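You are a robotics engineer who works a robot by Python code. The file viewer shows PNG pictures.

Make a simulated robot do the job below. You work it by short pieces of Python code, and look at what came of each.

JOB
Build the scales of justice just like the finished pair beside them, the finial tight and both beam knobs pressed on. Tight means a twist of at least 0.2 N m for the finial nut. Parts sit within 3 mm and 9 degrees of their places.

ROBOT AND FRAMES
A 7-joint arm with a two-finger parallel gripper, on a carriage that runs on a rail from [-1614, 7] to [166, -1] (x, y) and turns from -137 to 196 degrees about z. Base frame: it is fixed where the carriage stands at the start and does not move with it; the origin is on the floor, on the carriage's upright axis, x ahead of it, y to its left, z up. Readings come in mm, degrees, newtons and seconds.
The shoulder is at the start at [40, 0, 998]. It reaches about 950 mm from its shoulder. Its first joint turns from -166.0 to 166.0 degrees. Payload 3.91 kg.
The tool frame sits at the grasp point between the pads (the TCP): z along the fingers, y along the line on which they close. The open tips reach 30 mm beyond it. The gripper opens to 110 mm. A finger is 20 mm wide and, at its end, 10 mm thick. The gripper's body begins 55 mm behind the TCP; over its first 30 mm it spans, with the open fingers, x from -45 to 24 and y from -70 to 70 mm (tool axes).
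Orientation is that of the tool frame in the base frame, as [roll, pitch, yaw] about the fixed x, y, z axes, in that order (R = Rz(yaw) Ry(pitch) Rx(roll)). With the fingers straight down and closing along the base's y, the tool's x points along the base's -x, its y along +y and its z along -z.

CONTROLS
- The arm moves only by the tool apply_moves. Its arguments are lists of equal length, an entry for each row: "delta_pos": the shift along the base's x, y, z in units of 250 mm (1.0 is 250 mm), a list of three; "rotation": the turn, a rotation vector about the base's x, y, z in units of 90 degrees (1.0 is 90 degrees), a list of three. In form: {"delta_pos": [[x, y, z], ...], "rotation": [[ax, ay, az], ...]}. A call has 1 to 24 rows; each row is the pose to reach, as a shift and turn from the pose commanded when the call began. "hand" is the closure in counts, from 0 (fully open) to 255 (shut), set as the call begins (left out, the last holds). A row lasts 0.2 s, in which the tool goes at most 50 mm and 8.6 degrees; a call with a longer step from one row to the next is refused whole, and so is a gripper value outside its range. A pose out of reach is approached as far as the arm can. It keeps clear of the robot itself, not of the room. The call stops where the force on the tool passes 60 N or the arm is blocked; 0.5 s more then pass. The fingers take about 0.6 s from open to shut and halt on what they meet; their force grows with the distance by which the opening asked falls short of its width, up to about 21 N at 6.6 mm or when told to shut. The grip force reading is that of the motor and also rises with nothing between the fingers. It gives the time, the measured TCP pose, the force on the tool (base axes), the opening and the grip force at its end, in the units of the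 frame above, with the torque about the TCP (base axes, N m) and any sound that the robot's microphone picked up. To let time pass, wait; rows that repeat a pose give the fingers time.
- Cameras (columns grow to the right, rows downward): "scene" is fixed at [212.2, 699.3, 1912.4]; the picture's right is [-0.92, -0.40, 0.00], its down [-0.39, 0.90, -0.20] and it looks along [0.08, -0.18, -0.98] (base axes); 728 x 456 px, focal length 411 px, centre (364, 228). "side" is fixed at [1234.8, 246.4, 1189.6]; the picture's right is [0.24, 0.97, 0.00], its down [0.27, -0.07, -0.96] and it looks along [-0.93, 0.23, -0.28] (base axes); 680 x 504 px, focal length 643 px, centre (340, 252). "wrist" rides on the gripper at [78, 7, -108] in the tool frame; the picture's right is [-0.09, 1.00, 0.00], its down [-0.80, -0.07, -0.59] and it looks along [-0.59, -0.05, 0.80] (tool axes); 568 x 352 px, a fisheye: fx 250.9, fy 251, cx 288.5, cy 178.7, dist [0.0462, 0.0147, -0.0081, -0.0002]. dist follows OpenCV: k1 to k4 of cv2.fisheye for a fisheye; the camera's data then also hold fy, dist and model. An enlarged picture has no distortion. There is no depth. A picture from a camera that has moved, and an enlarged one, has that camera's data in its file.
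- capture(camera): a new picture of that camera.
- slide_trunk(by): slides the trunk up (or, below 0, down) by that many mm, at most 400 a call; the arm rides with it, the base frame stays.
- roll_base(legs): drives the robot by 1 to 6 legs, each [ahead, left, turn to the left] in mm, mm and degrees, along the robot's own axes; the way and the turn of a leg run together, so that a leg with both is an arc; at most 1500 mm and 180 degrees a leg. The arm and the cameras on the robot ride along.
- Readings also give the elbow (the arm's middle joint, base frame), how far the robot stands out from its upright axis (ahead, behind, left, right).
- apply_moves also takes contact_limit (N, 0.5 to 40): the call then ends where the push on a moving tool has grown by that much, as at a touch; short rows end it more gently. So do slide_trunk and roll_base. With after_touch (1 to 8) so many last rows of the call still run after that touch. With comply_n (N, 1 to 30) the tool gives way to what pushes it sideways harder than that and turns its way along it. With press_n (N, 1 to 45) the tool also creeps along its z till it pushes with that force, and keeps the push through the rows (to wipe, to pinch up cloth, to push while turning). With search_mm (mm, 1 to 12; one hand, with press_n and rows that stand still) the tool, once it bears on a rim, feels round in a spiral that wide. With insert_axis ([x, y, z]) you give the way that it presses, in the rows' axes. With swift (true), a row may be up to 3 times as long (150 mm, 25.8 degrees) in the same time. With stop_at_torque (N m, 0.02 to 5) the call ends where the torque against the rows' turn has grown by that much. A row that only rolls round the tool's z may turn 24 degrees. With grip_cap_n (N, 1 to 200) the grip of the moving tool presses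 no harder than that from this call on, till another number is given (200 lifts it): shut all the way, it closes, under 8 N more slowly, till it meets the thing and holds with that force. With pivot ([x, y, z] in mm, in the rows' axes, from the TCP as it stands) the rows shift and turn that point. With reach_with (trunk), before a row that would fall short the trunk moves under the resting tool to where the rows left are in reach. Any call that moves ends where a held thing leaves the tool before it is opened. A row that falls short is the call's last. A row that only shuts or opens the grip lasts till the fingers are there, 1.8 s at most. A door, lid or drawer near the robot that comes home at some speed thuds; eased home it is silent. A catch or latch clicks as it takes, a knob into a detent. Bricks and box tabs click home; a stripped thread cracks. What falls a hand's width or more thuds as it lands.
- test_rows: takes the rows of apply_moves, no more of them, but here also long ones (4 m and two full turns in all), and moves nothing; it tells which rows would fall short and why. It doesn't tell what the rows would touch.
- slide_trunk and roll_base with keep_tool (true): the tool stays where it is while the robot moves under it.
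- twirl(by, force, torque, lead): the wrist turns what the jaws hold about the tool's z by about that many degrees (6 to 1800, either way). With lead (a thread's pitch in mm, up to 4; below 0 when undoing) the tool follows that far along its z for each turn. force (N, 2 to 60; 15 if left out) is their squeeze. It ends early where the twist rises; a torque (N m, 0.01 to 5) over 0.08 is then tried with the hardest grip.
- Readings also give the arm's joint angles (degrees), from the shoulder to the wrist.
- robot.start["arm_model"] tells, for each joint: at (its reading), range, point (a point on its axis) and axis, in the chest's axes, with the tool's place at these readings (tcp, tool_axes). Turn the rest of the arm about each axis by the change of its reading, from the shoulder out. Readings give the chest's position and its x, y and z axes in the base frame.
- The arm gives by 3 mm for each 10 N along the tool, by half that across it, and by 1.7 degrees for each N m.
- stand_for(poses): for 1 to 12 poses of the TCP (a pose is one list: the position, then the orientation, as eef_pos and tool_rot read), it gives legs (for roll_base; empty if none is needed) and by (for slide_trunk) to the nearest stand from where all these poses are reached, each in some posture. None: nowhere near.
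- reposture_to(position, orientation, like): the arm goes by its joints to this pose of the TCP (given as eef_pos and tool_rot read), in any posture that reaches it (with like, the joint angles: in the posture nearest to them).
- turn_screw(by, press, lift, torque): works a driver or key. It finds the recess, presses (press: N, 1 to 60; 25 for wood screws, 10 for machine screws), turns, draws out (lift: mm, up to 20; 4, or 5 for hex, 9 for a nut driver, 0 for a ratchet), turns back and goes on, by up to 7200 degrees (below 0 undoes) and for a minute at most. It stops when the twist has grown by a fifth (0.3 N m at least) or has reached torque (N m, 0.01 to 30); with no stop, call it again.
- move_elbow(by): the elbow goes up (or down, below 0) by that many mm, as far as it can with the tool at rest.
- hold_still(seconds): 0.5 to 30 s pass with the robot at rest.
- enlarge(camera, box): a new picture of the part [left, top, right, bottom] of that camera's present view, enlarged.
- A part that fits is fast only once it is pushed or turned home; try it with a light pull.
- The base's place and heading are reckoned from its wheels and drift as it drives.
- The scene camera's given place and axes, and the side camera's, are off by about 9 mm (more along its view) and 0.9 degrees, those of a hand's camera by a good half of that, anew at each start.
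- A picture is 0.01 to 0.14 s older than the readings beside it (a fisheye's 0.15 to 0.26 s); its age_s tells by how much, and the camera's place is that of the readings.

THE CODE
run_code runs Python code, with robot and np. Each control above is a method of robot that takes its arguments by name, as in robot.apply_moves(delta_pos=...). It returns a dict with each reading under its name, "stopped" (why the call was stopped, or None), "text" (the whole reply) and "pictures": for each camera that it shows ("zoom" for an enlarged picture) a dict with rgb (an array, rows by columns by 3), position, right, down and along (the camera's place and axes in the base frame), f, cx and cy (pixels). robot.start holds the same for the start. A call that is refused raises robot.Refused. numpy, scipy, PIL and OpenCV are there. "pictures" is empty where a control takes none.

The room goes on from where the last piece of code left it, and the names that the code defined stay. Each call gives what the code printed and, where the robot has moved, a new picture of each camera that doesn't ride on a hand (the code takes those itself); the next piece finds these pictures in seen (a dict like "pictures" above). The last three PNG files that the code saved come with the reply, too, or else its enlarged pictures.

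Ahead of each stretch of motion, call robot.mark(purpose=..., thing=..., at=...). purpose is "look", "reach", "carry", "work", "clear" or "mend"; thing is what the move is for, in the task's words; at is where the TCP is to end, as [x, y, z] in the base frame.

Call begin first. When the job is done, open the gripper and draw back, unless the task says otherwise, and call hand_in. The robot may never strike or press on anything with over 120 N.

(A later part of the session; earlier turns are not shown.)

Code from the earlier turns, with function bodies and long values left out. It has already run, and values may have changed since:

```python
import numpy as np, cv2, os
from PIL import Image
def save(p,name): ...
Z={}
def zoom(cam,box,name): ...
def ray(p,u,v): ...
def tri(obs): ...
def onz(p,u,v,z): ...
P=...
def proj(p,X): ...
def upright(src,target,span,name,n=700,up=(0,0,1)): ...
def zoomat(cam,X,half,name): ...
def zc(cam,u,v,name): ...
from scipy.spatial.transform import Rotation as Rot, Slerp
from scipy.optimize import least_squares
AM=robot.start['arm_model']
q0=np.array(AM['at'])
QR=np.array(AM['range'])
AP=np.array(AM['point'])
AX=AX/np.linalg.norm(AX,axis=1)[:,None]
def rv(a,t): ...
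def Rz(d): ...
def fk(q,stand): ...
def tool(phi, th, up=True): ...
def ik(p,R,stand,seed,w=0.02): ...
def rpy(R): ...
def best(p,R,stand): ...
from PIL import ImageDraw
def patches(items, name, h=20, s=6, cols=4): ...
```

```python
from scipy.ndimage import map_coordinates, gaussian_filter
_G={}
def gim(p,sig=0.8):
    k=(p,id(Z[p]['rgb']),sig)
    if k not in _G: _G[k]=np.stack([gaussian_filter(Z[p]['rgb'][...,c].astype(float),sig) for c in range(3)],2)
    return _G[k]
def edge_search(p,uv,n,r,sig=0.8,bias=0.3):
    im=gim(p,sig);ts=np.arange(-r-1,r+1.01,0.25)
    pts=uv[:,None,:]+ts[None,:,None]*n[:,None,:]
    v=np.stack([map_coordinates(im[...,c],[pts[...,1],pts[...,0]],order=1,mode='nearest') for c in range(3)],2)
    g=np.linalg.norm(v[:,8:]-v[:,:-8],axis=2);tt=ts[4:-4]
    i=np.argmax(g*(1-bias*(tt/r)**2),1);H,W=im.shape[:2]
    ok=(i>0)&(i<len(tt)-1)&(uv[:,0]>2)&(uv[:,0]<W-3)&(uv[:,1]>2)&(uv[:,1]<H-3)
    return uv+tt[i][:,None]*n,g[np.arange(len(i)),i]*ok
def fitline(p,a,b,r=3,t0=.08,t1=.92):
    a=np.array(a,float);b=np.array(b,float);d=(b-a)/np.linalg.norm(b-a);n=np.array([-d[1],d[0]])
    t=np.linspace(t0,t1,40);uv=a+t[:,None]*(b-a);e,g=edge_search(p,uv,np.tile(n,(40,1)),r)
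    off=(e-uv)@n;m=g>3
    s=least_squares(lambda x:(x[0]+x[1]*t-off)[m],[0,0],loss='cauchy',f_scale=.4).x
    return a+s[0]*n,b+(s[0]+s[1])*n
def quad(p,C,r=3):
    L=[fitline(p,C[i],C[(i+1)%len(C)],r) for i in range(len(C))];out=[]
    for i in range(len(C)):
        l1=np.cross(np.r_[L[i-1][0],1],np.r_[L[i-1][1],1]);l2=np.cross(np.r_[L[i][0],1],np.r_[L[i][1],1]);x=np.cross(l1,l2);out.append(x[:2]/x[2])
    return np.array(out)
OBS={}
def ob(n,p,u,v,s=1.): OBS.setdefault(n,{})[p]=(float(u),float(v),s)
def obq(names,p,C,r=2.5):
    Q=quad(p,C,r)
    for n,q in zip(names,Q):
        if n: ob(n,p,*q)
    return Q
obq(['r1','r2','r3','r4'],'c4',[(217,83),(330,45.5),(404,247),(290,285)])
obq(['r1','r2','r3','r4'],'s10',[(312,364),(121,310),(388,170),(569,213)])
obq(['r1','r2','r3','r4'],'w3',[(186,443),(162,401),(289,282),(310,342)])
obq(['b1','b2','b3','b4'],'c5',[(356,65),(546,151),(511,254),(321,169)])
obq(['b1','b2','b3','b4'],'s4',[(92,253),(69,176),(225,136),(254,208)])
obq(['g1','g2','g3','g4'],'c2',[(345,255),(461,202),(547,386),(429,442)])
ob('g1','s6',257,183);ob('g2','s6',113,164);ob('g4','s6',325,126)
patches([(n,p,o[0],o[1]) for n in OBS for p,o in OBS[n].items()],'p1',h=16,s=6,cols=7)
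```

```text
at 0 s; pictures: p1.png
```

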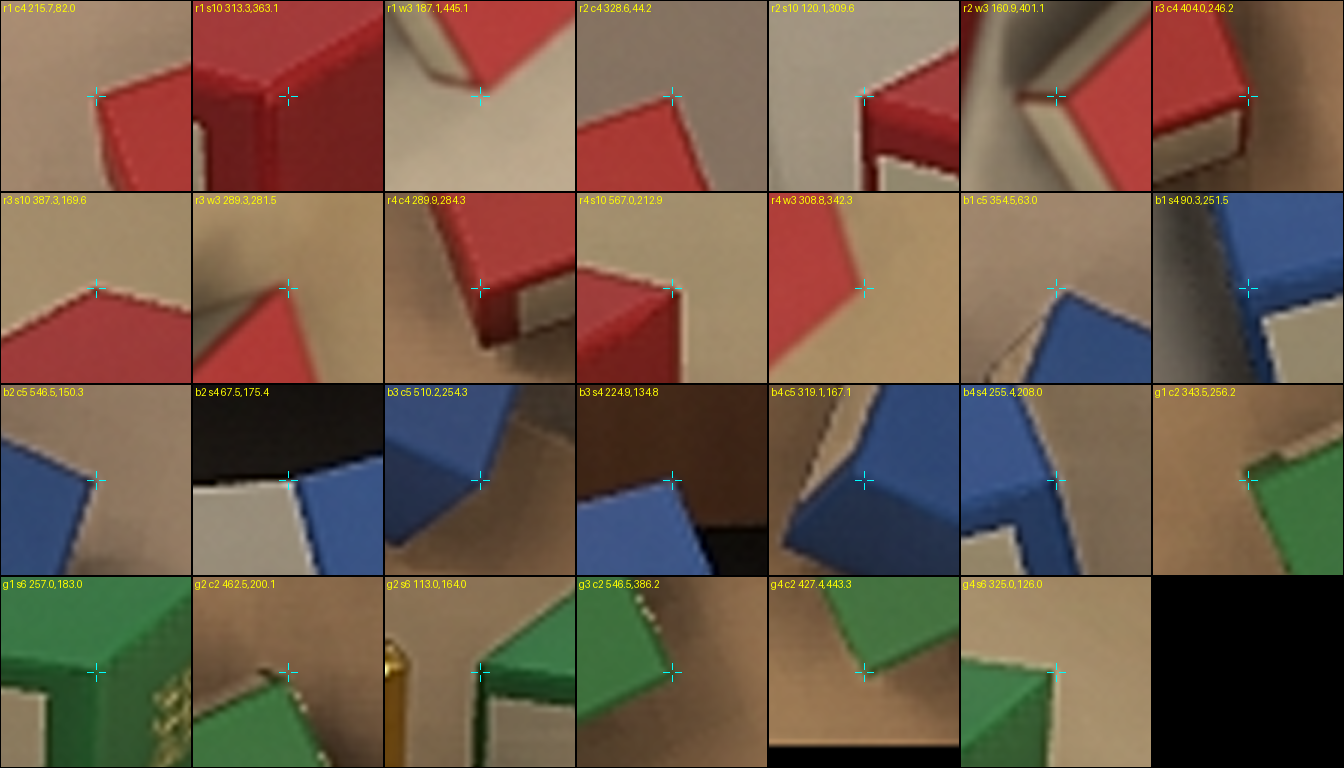

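```python
CAM={}   # picture name -> camera
for k,p in Z.items():
    CAM[k]='scene' if abs(p['position'][2]-1912.4)<1 else 'side' if abs(p['position'][0]-1234.8)<1 else 'wrist'
PRE=set(k for k in Z if CAM[k]=='wrist')   # wrist pictures before the base moves
CAL={'scene':np.zeros(6),'side':np.zeros(6),'wrist':np.zeros(6),'pre':np.zeros(3)}
def zoom(cam,box,name):
    r=robot.enlarge(camera=cam,box=[float(b) for b in box]); z=r['pictures']['zoom']; Z[name]=z; CAM[name]=cam; save(z,name+'.png'); return z
def cap(cam,name,sv=True):
    z=robot.capture(camera=cam)['pictures'][cam];Z[name]=z;CAM[name]=cam
    if sv: save(z,name+'.png')
    return z
def cor(n,cal=None):
    cal=cal or CAL;p=Z[n];c=cal[CAM[n]];B=np.stack([p['right'],p['down'],p['along']],1)
    U,_,V=np.linalg.svd(B);B=U@V
    pos=p['position']+B@c[:3];B=B@Rot.from_rotvec(np.radians(c[3:])).as_matrix()
    if n in PRE: Rr=Rz(cal['pre'][2]);pos=Rr@pos+np.r_[cal['pre'][:2],0];B=Rr@B
    q=dict(p);q.update(position=pos,right=B[:,0],down=B[:,1],along=B[:,2]);return q
def ray(p,u,v):
    if isinstance(p,str): p=cor(p)
    if p.get('dist') is not None:
        x,y=(u-p['cx'])/p['f'],(v-p['cy'])/p['fy'];td=np.hypot(x,y);th=td;k=p['dist']
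        for _ in range(20): th=td/(1+k[0]*th**2+k[1]*th**4+k[2]*th**6+k[3]*th**8)
        d=np.cos(th)*p['along']+np.sin(th)*(x*p['right']+y*p['down'])/max(td,1e-9)
    else: d=p['along']+(u-p['cx'])/p['f']*p['right']+(v-p['cy'])/p['f']*p['down']
    return np.array(p['position'],float),d/np.linalg.norm(d)
_proj=proj
def proj(p,X): return _proj(cor(p) if isinstance(p,str) else p,X)
for n,o in P.items():
    if n in('boardcorner','tablec','k1','k2','w1','w2','basec1','basec2','rodbase'): s=2.5
    else: s=1.2
    for p,u,v in o: ob(n,p,u,v,s)
ob('red','w3',232.5,374);ob('foot','w3',432,24);ob('red','c4',309,163.5);ob('red','s10',351,261);ob('foot','c4',582.5,377);ob('foot','s10',412.5,36.5)
KNOWN={}  # name -> (X, sigma)
EXTRA=[]  # functions of landmark dict giving residuals
def ba(show=True):
    global LM
    names=[n for n in OBS if len(set(tuple(np.round(Z[p]['position'])) for p in OBS[n]))>1 or n in KNOWN]
    X0=[KNOWN[n][0] if n in KNOWN else tri([(p,o[0],o[1]) for p,o in OBS[n].items()])[0] for n in names]
    pics=sorted(set(p for n in names for p in OBS[n]))
    idx={p:[i for i,n in enumerate(names) if p in OBS[n]] for p in pics}
    uvs={p:np.array([OBS[names[i]][p] for i in idx[p]]) for p in pics}
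    sg=np.r_[[5,5,9,.55,.55,.55]*2,[3,3,5,.35,.35,.35],SIGPRE]
    def un(x): return {'scene':x[:6],'side':x[6:12],'wrist':x[12:18],'pre':x[18:21]},x[21:].reshape(-1,3)
    def f(x,det=False):
        cal,X=un(x);r=[x[:21]/sg];D={}
        for p in pics:
            q=cor(p,cal);e=_proj(q,X[idx[p]])-uvs[p][:,:2]
            dist=np.linalg.norm(X0a[idx[p]]-q['position'],axis=1)
            s=np.hypot(uvs[p][:,2],(0.15 if CAM[p]=='wrist' else 0.1)*q['f']/dist)
            r.append((e/s[:,None]).ravel())
            if det:
                for i,ee,dd in zip(idx[p],e,dist): D[(names[i],p)]=ee*dd/q['f']
        L=dict(zip(names,X))
        for n,(K,s) in KNOWN.items(): r.append((L[n]-K)/s)
        for g in EXTRA: r.append(np.atleast_1d(g(L)))
        return D if det else np.concatenate(r)
    X0a=np.array(X0)
    s=least_squares(f,np.r_[CAL['scene'],CAL['side'],CAL['wrist'],CAL['pre'],X0a.ravel()],loss='soft_l1',f_scale=2,x_scale='jac',max_nfev=30)
    cal,X=un(s.x);CAL.update({k:v.copy() for k,v in cal.items()});LM=dict(zip(names,X))
    if show:
        sd=np.sqrt(np.diag(np.linalg.inv(s.jac.T@s.jac)))
        with np.printoptions(precision=2):
            for k,a in zip(CAL,(0,6,12,18)): print(k,CAL[k],'+-',sd[a:a+len(CAL[k])])
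            D=f(s.x,True);print('worst mm',[(k,np.round(v,1)) for k,v in sorted(D.items(),key=lambda kv:-np.linalg.norm(kv[1]))[:6]],'cost',round(s.cost,1))
    return LM
SIGPRE=[.01,.01,.001]
def samez(*ns,s=.3): return lambda L:[(L[n][2]-L[ns[0]][2])/s for n in ns[1:]]
EXTRA+=[samez('g1','g2','g4','green'),lambda L:(L['rodtop'][:2]-L['rodbase'][:2])/.7,samez('basec1','basec2','rodbase',s=.7),samez('pan1','pan2'),samez('k1','k2',s=.7)]
T0=np.array(robot.start['eef_pos']);R0=Rot.from_euler('xyz',robot.start['tool_rot'],degrees=True).as_matrix()
KNOWN['ftip0']=(T0+R0@[0,65,30],np.array([1,1,1.]));ob('ftip0','g1',223,395,3);ob('ftip0','g2',235,420,2)
ba()
for n,X in LM.items(): print(n,X)
for a,b in [('r1','r2'),('r2','r3'),('r3','r4'),('r4','r1'),('b1','b2'),('b2','b3'),('b3','b4'),('b4','b1'),('g1','g2'),('g1','g4')]: print(a,b,np.linalg.norm(LM[a]-LM[b]).round(1))
```

```text
scene [-2.9  -1.19 -0.72 -0.21  0.33 -1.02] +- [3.85 3.73 6.37 0.19 0.21 0.25]
side [-1.08 -1.2  -0.96 -0.43  0.43  0.16] +- [3.52 2.35 5.2  0.14 0.24 0.17]
wrist [-0.55  0.8  -1.15  0.01 -0.04 -0.15] +- [2.02 1.96 2.85 0.27 0.28 0.27]
pre [ 0. -0.  0.] +- [0.01 0.01 0.  ]
worst mm [(('ftip0', 'g2'), array([-1.5, -0.8])), (('ftip0', 'g1'), array([-0.9,  1.2])), (('r2', 'w3'), array([1.3, 0.6])), (('r1', 'w3'), array([1.4, 0.2])), (('red', 'w3'), array([-1.3, -0.2])), (('r4', 'w3'), array([-0.7,  1. ]))] cost 11.1
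r1 [434.7 349.  823.7]
r2 [394.3 309.8 823.8]
r3 [322.6 384.6 823.6]
r4 [362.4 423.  823.6]
b1 [ 22.3 338.8 815.3]
b2 [-72.5 340.  814.1]
b3 [-71.1 394.9 825.3]
b4 [ 21.3 393.3 825.6]
g1 [134.7 744.  821.9]
g2 [ 97.7 702.  821.8]
g4 [ 71.8 799.6 821.9]
rodtop [ 699.9  472.8 1035.2]
rodbase [699.7 472.9 821.3]
red [378.6 366.6 823.6]
foot [223.5 407.9 822.9]
long [ 60.2 452.9 868.4]
blue [-24.8 366.8 820.2]
short [359.3 745.3 846.8]
bead [207.9 706.2 816.4]
green [ 84.7 751.3 821.9]
beam [ 58.8 676.3 828.5]
w1 [242.2 610.1 836.4]
w2 [480.1 777.3 829. ]
eye1 [ -4.1 545.6 923.4]
ring1 [ -3.2 545.3 811.3]
pan1 [207.8 800.6 825.2]
pan2 [-45.5 779.6 825.1]
k1 [139.7 549.8 820.9]
k2 [ 51.4 567.7 820.9]
boardcorner [415.1 837.4 804.3]
basec1 [564.8 444.4 821.1]
basec2 [586.5 561.9 820.9]
tablec [-128.   314.4  797.4]
ftip0 [ 449.2  179.9 1014.6]
r1 r2 56.3
r2 r3 103.6
r3 r4 55.3
r4 r1 103.4
b1 b2 94.8
b2 b3 56.1
b3 b4 92.4
b4 b1 55.4
g1 g2 56.0
g1 g4 83.9
at 0 s; pictures: none, as the robot has not moved
```

```python
S=dict(robot.start)
def upd(r):
    global S
    S=r;return r
def pose(r=None):
    r=r or S
    return np.array(r['eef_pos'],float),Rot.from_euler('xyz',r['tool_rot'],degrees=True).as_matrix()
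def rep(r=None):
    r=r or S
    print('t',r['t'],'pos',np.array(r['eef_pos']),'rot',np.array(r['tool_rot']),'F',np.array(r['contact_force']),'T',r['wrist_torque'],'w',r['width'],'ff',r['finger_force'],'q',np.array(r['joint angles']),'stop',r['stopped'])
    ex=[l for l in r['text'].split('\n') if not l.startswith(('t:','eef_pos','tool_rot','contact_force','wrist_torque','width','finger_force','joint angles','elbow','trunk travel','robot x','stands out','chest '))]
    if ex: print('   ',' | '.join(ex))
def H(w): return int(np.clip(round(255*(1-w/110.2)),0,255))
def path(way,v=40,w=7.5,blend=25,start=None):
    # way: list of (pos,R or None); rounded corners, eased ends; v mm and w degrees a row at most
    p,R=start or pose();Ps=[p];Rs=[R]
    for a,B in way: Ps.append(np.array(a,float));Rs.append(Rs[-1] if B is None else B)
    Rs=Rot.from_matrix(np.array(Rs));Ps=np.array(Ps)
    L=[max(np.linalg.norm(Ps[i+1]-Ps[i])/v,np.degrees((Rs[i+1]*Rs[i].inv()).magnitude())/w,1e-3) for i in range(len(Ps)-1)]
    T=np.r_[0,np.cumsum(L)];sl=Slerp(T,Rs);tot=T[-1]
    ra=min(1.5,tot);n=int(np.ceil(tot+ra));tt=np.linspace(0,1,2001)*(tot+ra)
    vel=np.clip(np.minimum(tt,tot+ra-tt)/ra,0,1);ss=np.cumsum(vel);ss=ss/ss[-1]*tot
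    s=np.interp(np.arange(1,n+1)/n*(tot+ra),tt,ss);s[-1]=tot;out=[]
    for x in s:
        b=min(blend/v,x,tot-x);xs=np.clip(x+np.linspace(-b,b,9),0,tot)
        out.append((np.array([np.interp(xs,T,Ps[:,k]).mean() for k in range(3)]),sl(xs).mean().as_matrix()))
    return out
def rows(ps,base=None):
    p,R=base or pose()
    return dict(delta_pos=[((a-p)/250).tolist() for a,B in ps],rotation=[(Rot.from_matrix(B@R.T).as_rotvec()/(np.pi/2)).tolist() for a,B in ps])
def run(ps,**kw):
    k=int(np.ceil(len(ps)/24));n=int(np.ceil(len(ps)/k))
    for i in range(0,len(ps),n):
        upd(robot.apply_moves(**rows(ps[i:i+n]),**kw));kw.pop('hand',None)
        if S['stopped']: break
    rep();return S
def go(way,v=40,w=7.5,blend=25,**kw): return run(path(way,v,w,blend),**kw)
def test(way):
    p,R=pose();ps=[]
    for a,B in way: ps.append((np.array(a,float),B if B is not None else (ps[-1][1] if ps else R)))
    print(robot.test_rows(**rows(ps))['text'][:700])
def bycorner(c,R):
    s=-1 if R[2,0]>0 else 1
    return np.array(c,float)-R@np.array([10*s,0,30.])
UP=np.array([0,0,1.])
Rg=tool(-45.7,50);Pg=bycorner([378.6,366.6,810],Rg);print(Pg)
robot.mark(purpose='reach',thing='red book',at=Pg.tolist())
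upd(robot.roll_base(legs=[[164,0,0],[0,0,70]]));rep();print(S['robot x, y, heading'],S['chest position'])
test([(Pg+55*UP,Rg),(Pg,Rg)])
```

```text
[367.  378.4 836.9]
t 4.5 pos [ 210.8  462.6 1044.9] rot [-180.    0. -110.] F [-0.5 -0.1 -0.1] T [0.02, 0.0, -0.02] w 110.2 ff 0.0 q [ -9.6   7.1   6.6 108.4  -0.9  64.5  16.6] stop None
[166.5, -3.3, 69.6] [165.4, -0.0, 999.3]
every row is in reach
at 4 s; pictures: scene, side
```

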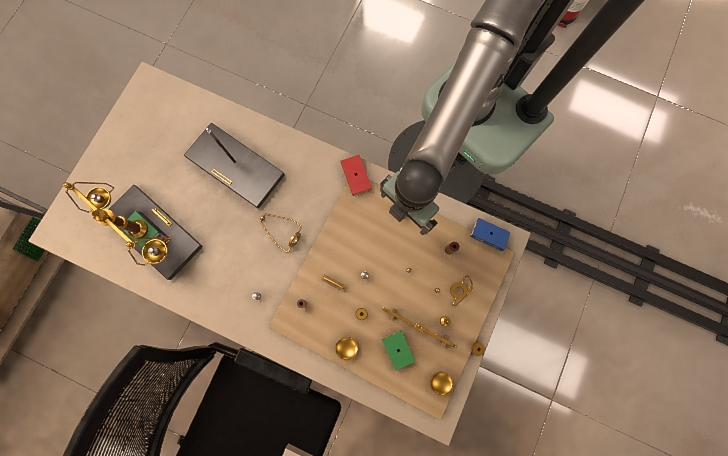

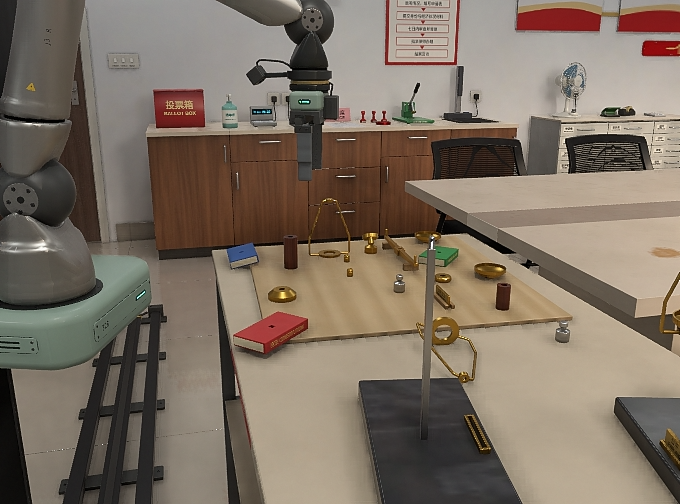

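```python
cap('wrist','wa');print(Z['wa']['position'])
def za(cam,X,span,name):
    # enlarged picture about the point X, about span mm wide
    p=cap(cam,'_tmp',False);q=cor('_tmp');X=np.array(X,float);u,v=_proj(q,X)[0];Hh,W=p['rgb'].shape[:2]
    h=span/2*p['f']/np.linalg.norm(X-q['position']);hv=h if cam=='wrist' else h*Hh/W
    return zoom(cam,[max(0,u-h),max(0,v-hv),min(W,u+h),min(Hh,v+hv)],name)
za('wrist',LM['red'],150,'wa_red');za('wrist',LM['blue'],150,'wa_blue');
save(Z['wa'],'wa.png')
```

```text
[ 178.7  390.9 1154. ]
Traceback (most recent call last):
  File "code17", line 8, in <module>
    za('wrist',LM['red'],150,'wa_red');za('wrist',LM['blue'],150,'wa_blue');
                                       ~~^^^^^^^^^^^^^^^^^^^^^^^^^^^^^^^^^^
  File "code17", line 7, in za
    return zoom(cam,[max(0,u-h),max(0,v-hv),min(W,u+h),min(Hh,v+hv)],name)
  File "code15", line 8, in zoom
    r=robot.enlarge(camera=cam,box=[float(b) for b in box]); z=r['pictures']['zoom']; Z[name]=z; CAM[name]=cam; save(z,name+'.png'); return z
Refused: -4.0803558435872205 is not a number from 0 to 352
at 4 s; pictures: wa.png, wa_red.png
```

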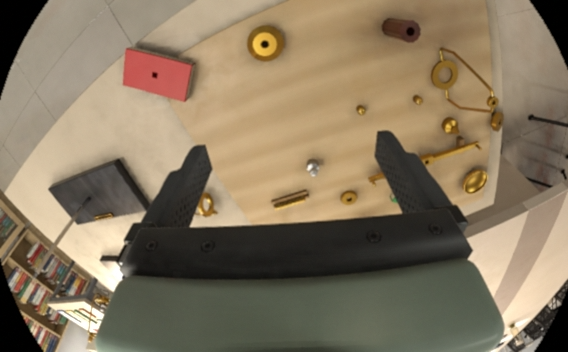

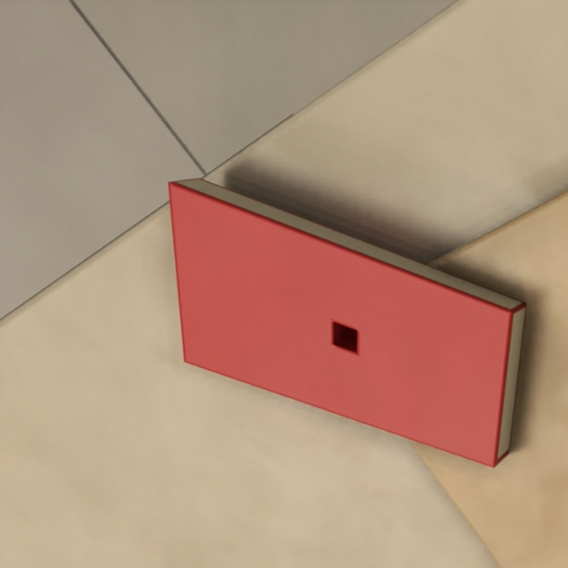

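```python
for n,sp in [('foot',120),('long',120),('ring1',150),('eye1',150),('beam',150),('bead',150),('pan2',150),('k1',120)]: za('wrist',LM[n],sp,'wa_'+n)
za('wrist',[640,480,821],250,'wa_base')
def mosaic(names,name,cols=3,sz=568):
    rws=(len(names)+cols-1)//cols;M=Image.new('RGB',(cols*sz,rws*sz))
    for i,n in enumerate(names):
        im=Image.fromarray(Z[n]['rgb']);ImageDraw.Draw(im).text((3,3),n,fill=(255,255,0));M.paste(im,((i%cols)*sz,(i//cols)*sz))
    M.save(name+'.png')
mosaic(['wa_foot','wa_long','wa_ring1','wa_eye1'],'mo1',2);mosaic(['wa_beam','wa_bead','wa_pan2','wa_base'],'mo2',2)
```

```text
at 4 s; pictures: wa_base.png, mo1.png, mo2.png
```

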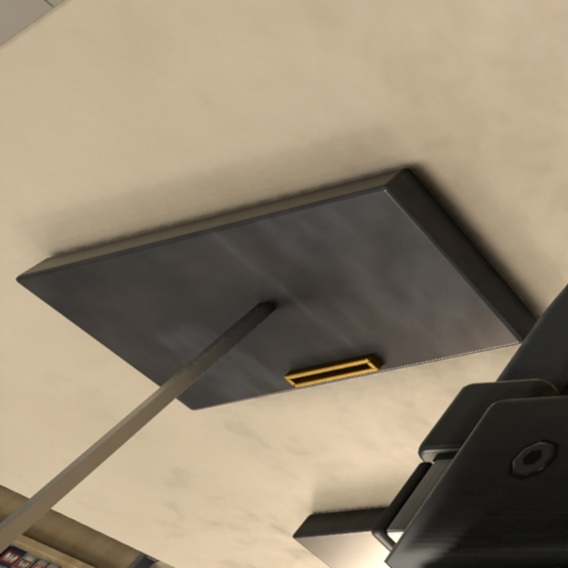

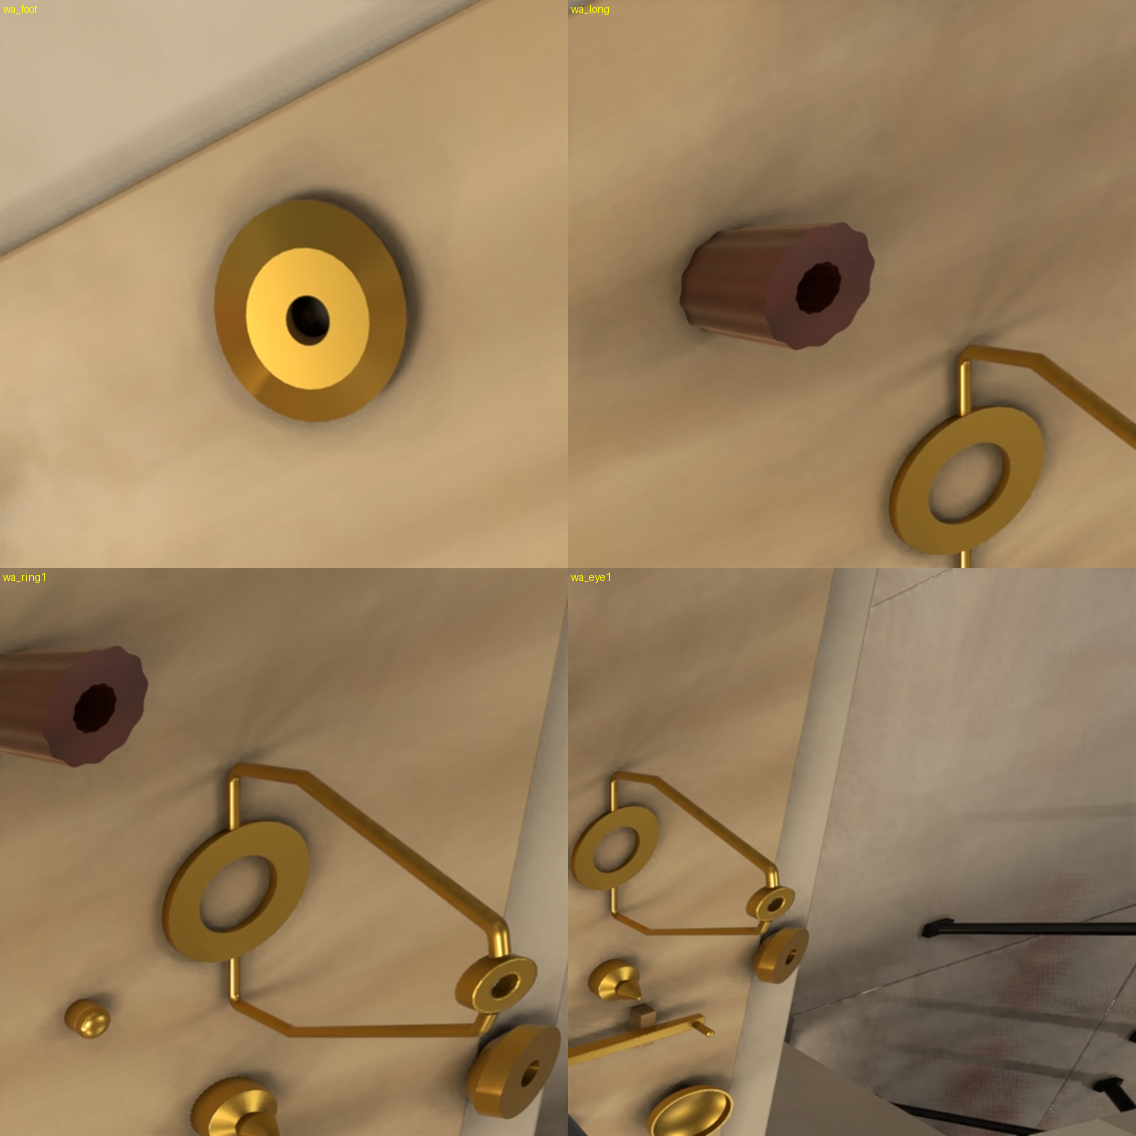

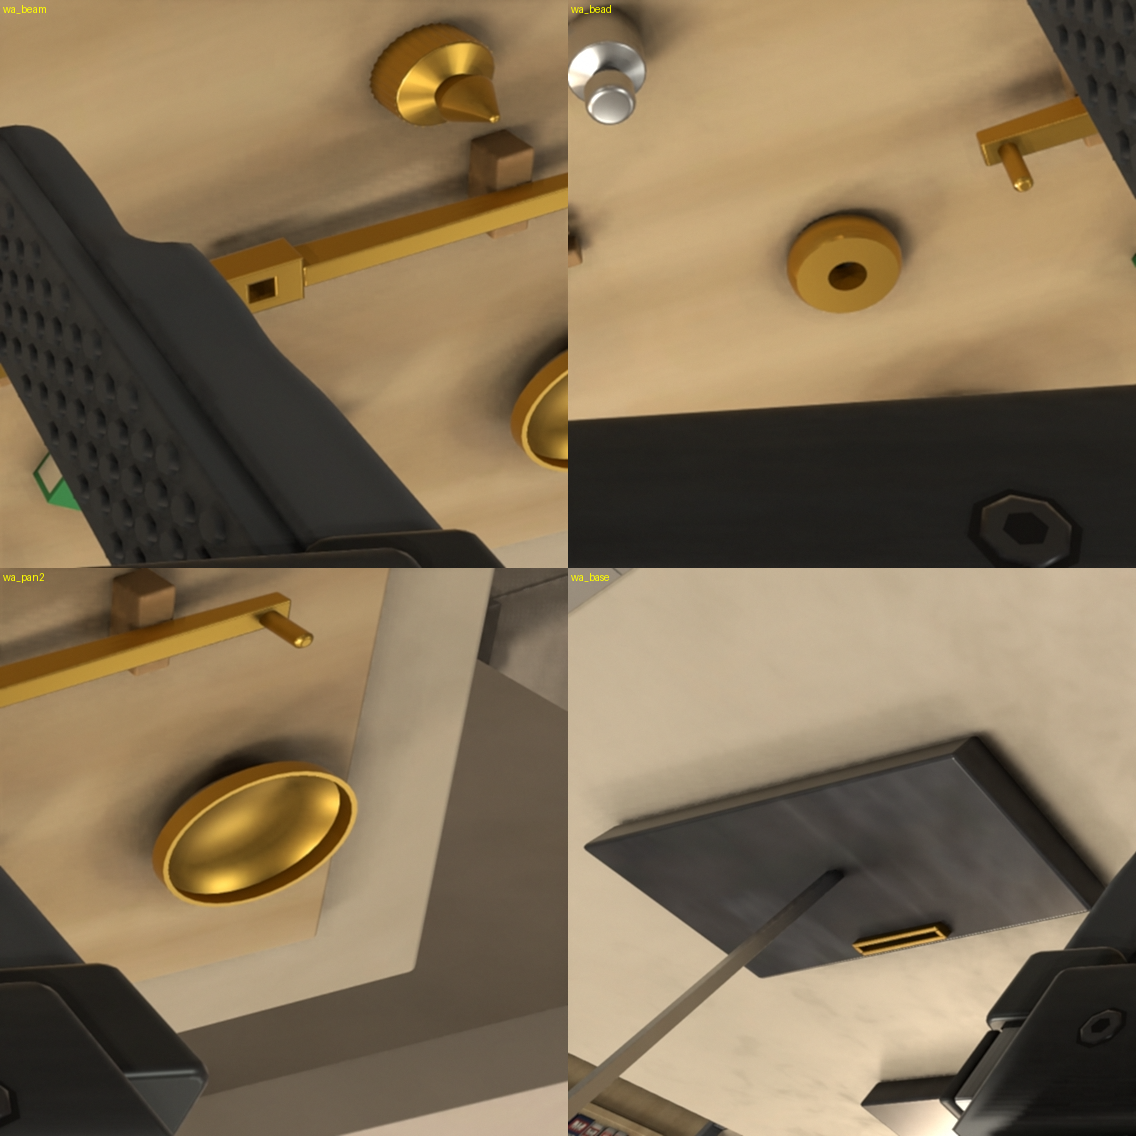

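```python
obq(['r1','r2','r3','r4'],'wa_red',[(185,361),(169,182),(512,311),(495,465)])
ob('red','wa_red',345,337.5);ob('foot','wa_foot',307.5,320);ob('long','wa_long',818.5-568,287.5);ob('ring1','wa_long',969-568,483);ob('ring1','wa_ring1',238.5,895-568)
ob('eye1','wa_ring1',503.5,986-568);ob('eye1','wa_eye1',776-568,904.5-568);ob('beam','wa_beam',262,289.5);ob('bead','wa_bead',847-568,275.5);ob('pan2','wa_pan2',259.5,838.5-568)
ob('w1','wa_bead',610.5-568,105,2);ob('basec1','wa_base',386,187,2);ob('basec2','wa_base',521,343,2);ob('rodbase','wa_base',270,305,2)
ob('pinA','wa_bead',1023-568,185);ob('pinA','c2',363,75);ob('pinA','s5',535,279)
ob('pinB','wa_pan2',305,640-568);ob('pinB','c1',400,237);ob('pinB','s5',391,147)
ob('fintip','wa_beam',494,119);ob('fintip','c1',349,87);ob('fintip','s5',311.5,181)
ob('cap','wa_ring1',531.5,1073-568);ob('cap','wa_eye1',790.5-568,957-568);ob('cap','c1',537.5,254.5)
SIGPRE=[4,2,.4];KNOWN['ftip0']=(KNOWN['ftip0'][0],np.array([4,4,1.]))
EXTRA.append(samez('pinA','pinB'))
ba()
for n in ['red','r1','r2','r3','r4','rodtop','rodbase','foot','cap','pinA','pinB']: print(n,LM[n])
Pg=bycorner(LM['red']+[0,0,-13.5],Rg)
go([(Pg+55*UP,Rg)],hand=H(82))
cap('wrist','wb')
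```

```text
scene [-3.26 -0.24 -1.46 -0.27  0.41 -1.11] +- [3.49 3.33 4.94 0.17 0.17 0.2 ]
side [ 1.72 -1.2   0.5  -0.39  0.34  0.21] +- [3.59 2.07 5.45 0.1  0.2  0.15]
wrist [-1.8  -1.05 -2.45 -0.23 -0.02  0.2 ] +- [1.85 1.92 1.76 0.14 0.16 0.17]
pre [-0.93 -0.39  0.19] +- [2.76 1.8  0.22]
worst mm [(('r2', 'w3'), array([1.7, 0.8])), (('r3', 'w3'), array([-0.4, -1.6])), (('ftip0', 'g2'), array([-1.4, -0.6])), (('red', 'w3'), array([-1.5, -0.1])), (('ftip0', 'g1'), array([-0.7,  1.2])), (('basec2', 'b1'), array([-1.3, -0.3]))] cost 23.7
red [376.7 368.2 823.5]
r1 [432.9 350.4 823.6]
r2 [392.5 311.4 823.8]
r3 [320.4 386.3 823.3]
r4 [360.3 424.8 823.4]
rodtop [ 698.2  475.1 1034.9]
rodbase [698.  475.  820.8]
foot [221.6 409.2 823.1]
cap [-106.7  664.8  816.6]
pinA [156.5 672.5 843. ]
pinB [-43.8 682.8 842.9]
t 7.4 pos [364.8 377.7 894. ] rot [-179.8  -50.2  -46. ] F [ 0.8  0.7 -0.4] T [0.02, 0.03, -0.02] w 82.1 ff 0.1 q [ -7.7  31.3   3.6 114.9 -41.5  74.8 -26.5] stop None
    joints allow a turn about the tool's z of: [300.0, -160.0]
at 7 s; pictures: scene, side, wb.png
```

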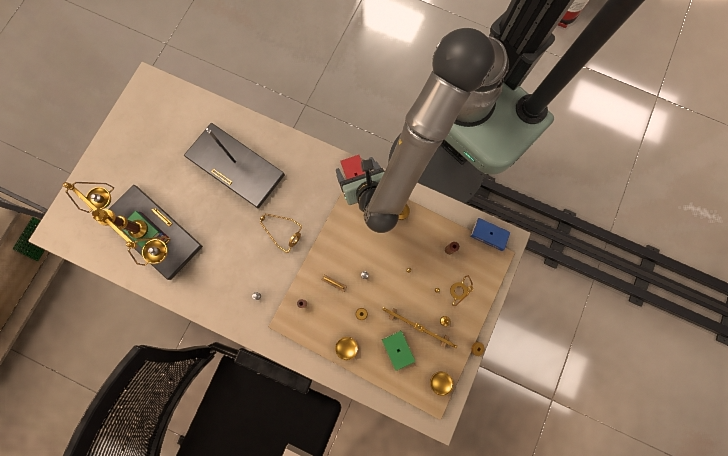

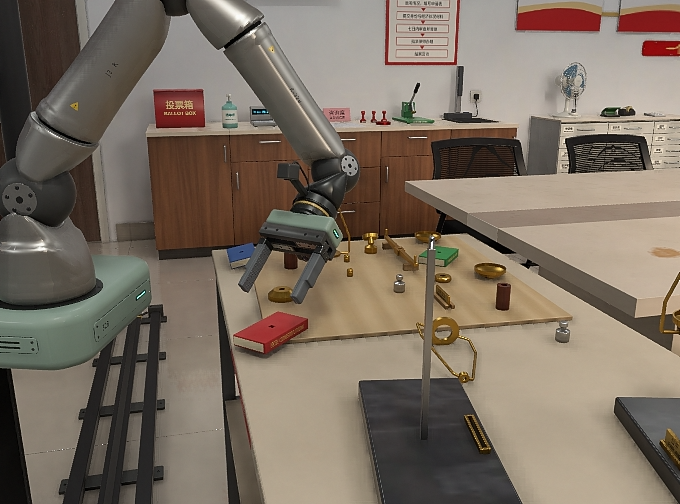

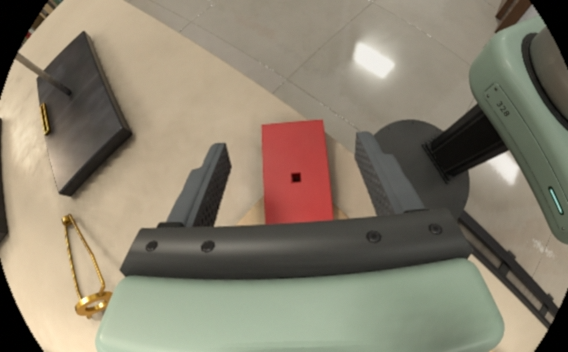

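```python
za('wrist',LM['red'],130,'wb_red');za('wrist',[640,490,821],230,'wb_base');za('wrist',[500,580,815],200,'wb_h');
p,R=pose();za('side',p+R@[0,0,10],170,'sb_f')
mosaic(['wb_red','wb_base','wb_h'],'mo1',3)
```

```text
at 7 s; pictures: wb_h.png, sb_f.png, mo1.png
```

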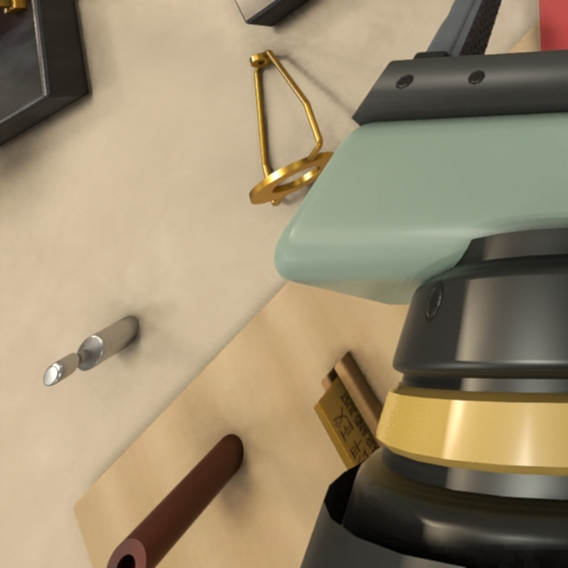

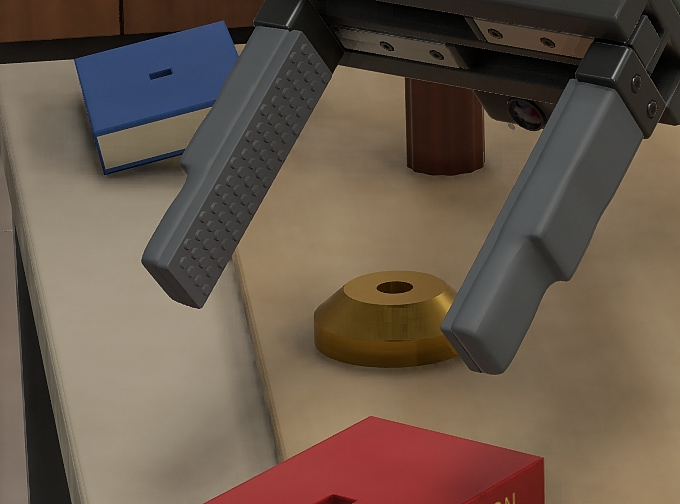

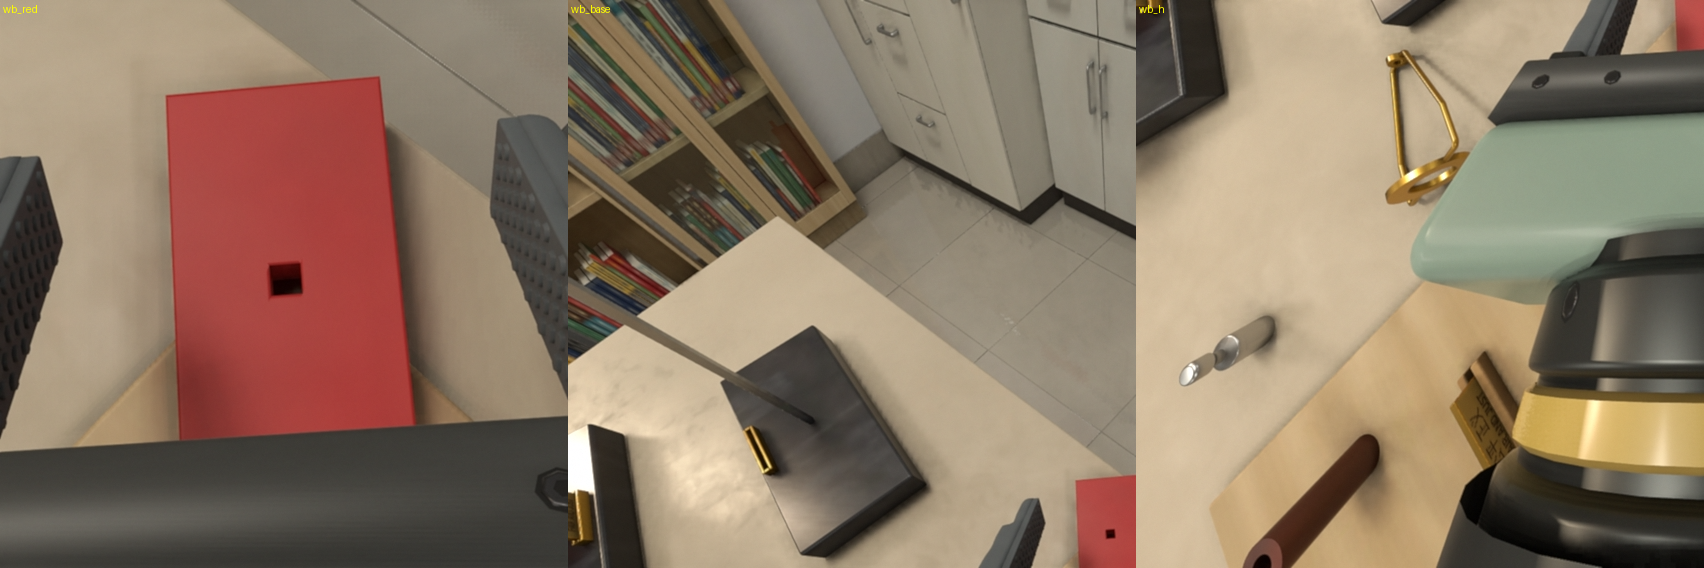

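```python
p,R=pose();w=S['width']
for n,x,y,ws,ss in [('fa',9.5,1,(498,119),(167,270)),('fb',-9.5,1,(491,212),(199,308)),('fc',9.5,-1,(39,157),(441,326)),('fd',-9.5,-1,(63,241),(470,370))]:
    KNOWN[n]=(p+R@[x,y*w/2,30],np.array([.7,.7,.7]));ob(n,'wb_red',*ws,2.5);ob(n,'sb_f',*ss,2.5)
obq(['r1','r2',None,None],'wb_red',[(166,96),(379,77),(413,420),(179,436)]);ob('red','wb_red',285.5,280)
ob('basec1','wb_base',911-568,483,1.5);ob('basec2','wb_base',802-568,554,1.5);ob('rodbase','wb_base',811-568,420,1.5);ob('w2','wb_h',53,375,2)
ob('basec3','wb_base',722-568,382,1.5);ob('basec4','wb_base',812-568,326,1.5);ob('basec3','b1',120,184,1.5);ob('basec4','b1',243,36,1.5);ob('basec3','wa_base',192,409,2);ob('basec4','wa_base',17,279,2)
EXTRA.append(samez('basec1','basec3','basec4',s=.7))
ba()
for n in ['red','r1','r2','r3','r4','rodtop','rodbase','foot','basec1','basec2','basec3','basec4']: print(n,LM[n])
for n in ['fa','fb','fc','fd']: print(n,R.T@(LM[n]-p))
print(R.T@(LM['red']-p))
```

```text
scene [-2.04 -0.76 -5.36 -0.24  0.39 -1.13] +- [2.84 2.86 2.32 0.15 0.14 0.12]
side [ 0.42 -1.   -3.04 -0.36  0.33  0.2 ] +- [2.03 1.5  2.43 0.09 0.13 0.11]
wrist [-1.68 -1.41 -4.57 -0.18 -0.02  0.17] +- [0.51 0.43 0.83 0.11 0.09 0.11]
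pre [ 0.12 -2.56  0.07] +- [1.84 1.4  0.2 ]
worst mm [(('basec1', 'wb_base'), array([ 0.1, -8.7])), (('rodbase', 'wb_base'), array([4.1, 1.3])), (('basec4', 'wb_base'), array([ 3.8, -1.7])), (('w2', 'z2'), array([2.4, 0.8])), (('basec4', 'wa_base'), array([0.2, 2.3])), (('w2', 'wb_h'), array([-2. , -1.2]))] cost 46.0
red [376.7 366.4 823.6]
r1 [433.2 348.6 823.6]
r2 [392.8 309.5 823.9]
r3 [320.2 384.7 823.4]
r4 [360.2 423.3 823.5]
rodtop [ 699.5  473.7 1035.5]
rodbase [699.4 473.6 821. ]
foot [221.  407.6 823.2]
basec1 [562.5 445.3 820.6]
basec2 [585.2 562.7 820.4]
basec3 [839.1 514.8 820.6]
basec4 [817.1 397.5 820.6]
fa [ 9.5 41.  29.9]
fb [-9.7 41.2 29.5]
fc [  9.6 -42.7  29.3]
fd [ -9.5 -42.6  29.7]
[-43.7  -0.5  57.7]
at 7 s; pictures: none, as the robot has not moved
```

```python
for n,y in [('fa',1),('fb',1),('fc',-1),('fd',-1)]: KNOWN[n]=(KNOWN[n][0]+R@[0,y*.8,0],KNOWN[n][1])
del OBS['basec1']['wb_base']
ba()
def zon(p,u,v,xy):
    o,d=ray(p,u,v);t=np.dot(np.array(xy)[:2]-o[:2],d[:2])/np.dot(d[:2],d[:2]);return o+t*d
print('red',LM['red'],'bottom',zon('s10',313,427,LM['r1']),zon('s10',123,373,LM['r2']),zon('s10',569,273,LM['r4']))
print('green',LM['g1'],zon('s6',256,223,LM['g1']),zon('s6',113,206,LM['g2']))
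print('base',LM['rodbase'],LM['rodtop'])
# slot holder corners
for a,b in [((257,246),(387,181)),((246,258),(444,179)),((340,306),(387,181)),((331,317),(444,179)),((257,246),(481,388)),((246,258),(547,385))]: print(tri([('b1',*a),('s8',*b)]))
```

```text
scene [-1.74 -1.03 -6.79 -0.26  0.38 -1.13] +- [2.83 2.86 2.34 0.15 0.14 0.12]
side [ 0.36 -1.12 -4.3  -0.36  0.33  0.18] +- [2.02 1.5  2.44 0.09 0.13 0.11]
wrist [-1.58 -1.55 -5.15 -0.22 -0.01  0.17] +- [0.5  0.43 0.83 0.11 0.09 0.11]
pre [ 0.14 -2.99  0.03] +- [1.84 1.43 0.2 ]
worst mm [(('rodbase', 'wb_base'), array([4.3, 1.1])), (('basec4', 'wb_base'), array([ 3.8, -1.9])), (('w2', 'z2'), array([2.3, 0.9])), (('basec4', 'wa_base'), array([0.2, 2.4])), (('w2', 'wb_h'), array([-1.8, -1.4])), (('r2', 'w3'), array([1.7, 1.4]))] cost 36.4
red [376.6 366.3 823.5] bottom [433.2 348.2 807.7] [392.8 309.  807.8] [360.2 423.2 807.2]
green [130.9 745.2 822. ] [131.  745.4 806.7] [ 94.  703.7 805.3]
base [699.8 473.6 821.1] [ 699.9  473.7 1035.9]
(array([723.8, 514.4, 855.1]), [np.float64(7.907650400065848), np.float64(7.907650400066018)])
(array([725.9, 523.7, 855.4]), [np.float64(7.957392864098973), np.float64(7.957392864098838)])
(array([677.3, 529.3, 826.5]), [np.float64(0.2652000602099884), np.float64(0.26520006021021436)])
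(array([679.3, 538.5, 826.8]), [np.float64(0.6083262638954292), np.float64(0.6083262638954259)])
(array([740.8, 516.4, 826.8]), [np.float64(0.3504190039319876), np.float64(0.3504190039320361)])
(array([743.2, 526.4, 827.3]), [np.float64(0.1302321051349964), np.float64(0.13023210513506572)])
at 7 s; pictures: none, as the robot has not moved
```

```python
Rg=tool(-45.8,50);Pg=bycorner([376.6,366.3,810.3],Rg)
go([(Pg,Rg)],v=25)
cap('wrist','wc')
p,R=pose();print(p-Pg, R.T@(LM['red']-p))
za('wrist',LM['red'],120,'wc_red');za('side',LM['red'],150,'sc_red')
```

```text
t 8.6 pos [365.5 377.5 835.9] rot [-179.6  -50.2  -46.2] F [ 0.1 -0.2 -0.2] T [0.03, 0.0, -0.01] w 82.1 ff 0.0 q [ -8.2  38.5   2.7 115.  -43.3  69.2 -21.4] stop None
    joints allow a turn about the tool's z of: [290.0, -170.0]
[ 0.4 -0.7 -1.3] [ 0.6 -0.1 20.1]
at 9 s; pictures: scene, side, wc.png, wc_red.png, sc_red.png
```

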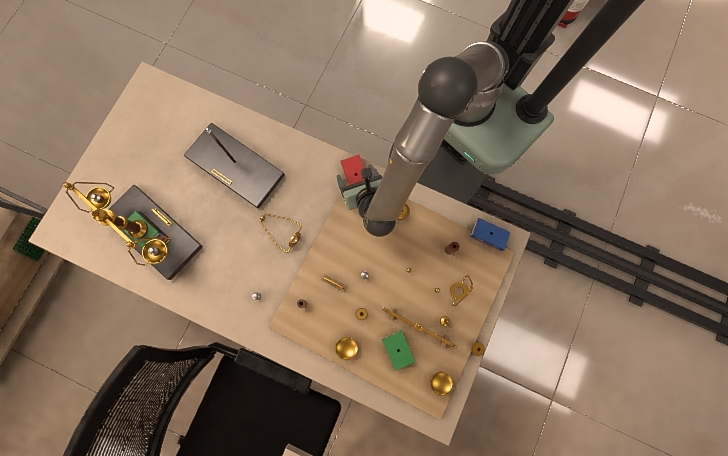

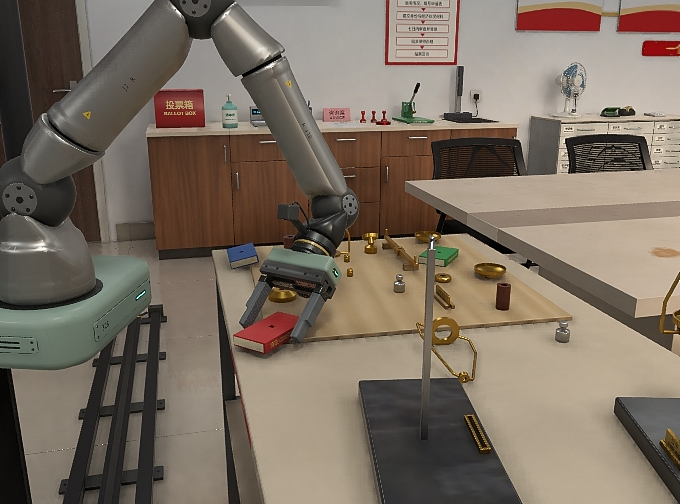

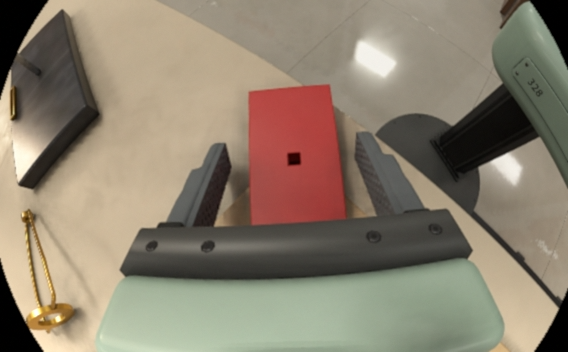

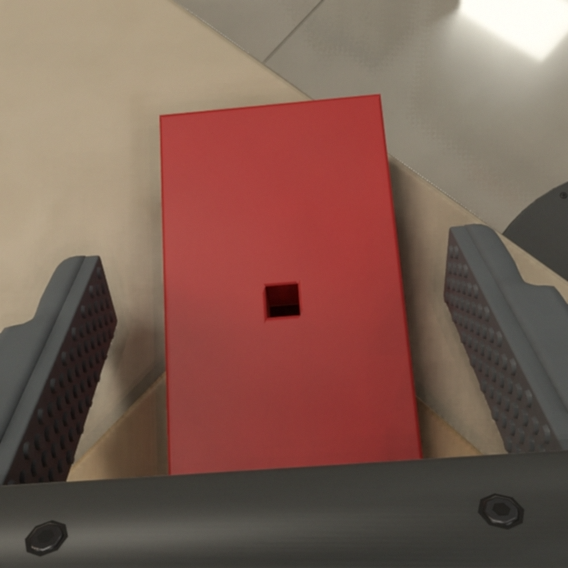

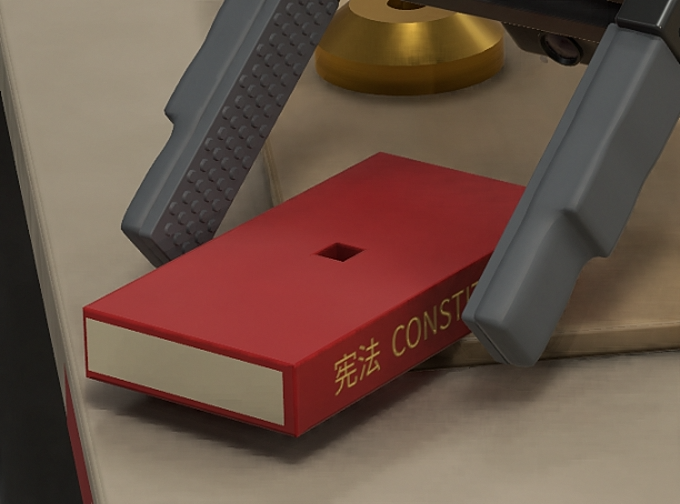

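```python
obq(['r1','r2',None,None],'wc_red',[(160,116),(380,95),(421,455),(170,470)]);ob('red','wc_red',282.5,301)
ba(False)
CMD=None
def cmd(): return CMD if CMD is not None else pose()
def run(ps,**kw):
    global CMD
    k=int(np.ceil(len(ps)/24));n=int(np.ceil(len(ps)/k))
    for i in range(0,len(ps),n):
        upd(robot.apply_moves(**rows(ps[i:i+n],cmd()),**kw));kw.pop('hand',None)
        CMD=ps[i:i+n][-1]
        if S['stopped'] or any(k in kw for k in('press_n','comply_n')) or np.linalg.norm(CMD[0]-pose()[0])>6: CMD=None
        if S['stopped']: break
    rep()
    if CMD is not None: print('   err',pose()[0]-CMD[0],np.degrees(Rot.from_matrix(pose()[1]@CMD[1].T).as_rotvec()))
    return S
def go(way,v=40,w=7.5,blend=25,**kw): return run(path(way,v,w,blend,start=cmd()),**kw)
def grip(hand,**kw): return run([cmd()],hand=hand,**kw)
CMD=(pose()[0]-[0,0,.5],pose()[1])
grip(255)
p,R=pose();hole_t=R.T@(LM['red']-p);print(hole_t)
ROD=LM['rodtop'].copy();Rp=Rz(35.0)@R
Pp=ROD+[0,0,16+10]-Rp@hole_t
robot.mark(purpose='carry',thing='red book',at=(Pp-[0,0,225]).tolist())
go([(p+[0,0,45],R),(Pp+[-95,0,14],Rp),(Pp+[-25,0,10],Rp),(Pp,Rp)],v=38)
cap('wrist','wd');za('wrist',ROD+[0,0,15],110,'wd_r');za('side',ROD+[0,0,15],130,'sd_r');
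```

```text
t 9.5 pos [365.9 377.6 836.1] rot [179.6 -50.  -45.4] F [ 0.2 -0.2 -0.2] T [-0.02, -0.01, -0.01] w 55.6 ff 20.8 q [ -8.   38.5   2.8 114.9 -43.1  69.2 -22.1] stop None
    mean force: [0.1, 0.28, -0.05] | joints allow a turn about the tool's z of: [290.0, -170.0]
   err [0.4 0.1 0.7] [-0.2  0.5  0.2]
[-0.   0.4 20.1]
t 12.7 pos [ 686.8  477.9 1073.2] rot [179.  -49.5 -10. ] F [-0.2  0.1 -0.1] T [0.03, -0.04, 0.01] w 55.6 ff 21.0 q [ 16.5  33.1  -0.5  77.1 -53.9  57.5 -91.1] stop None
    joints allow a turn about the tool's z of: [330.0, -80.0]
   err [ 1.5  1.3 -2. ] [-0.3  0.6 -0.1]
at 13 s; pictures: scene, side, wd.png, wd_r.png, sd_r.png
```

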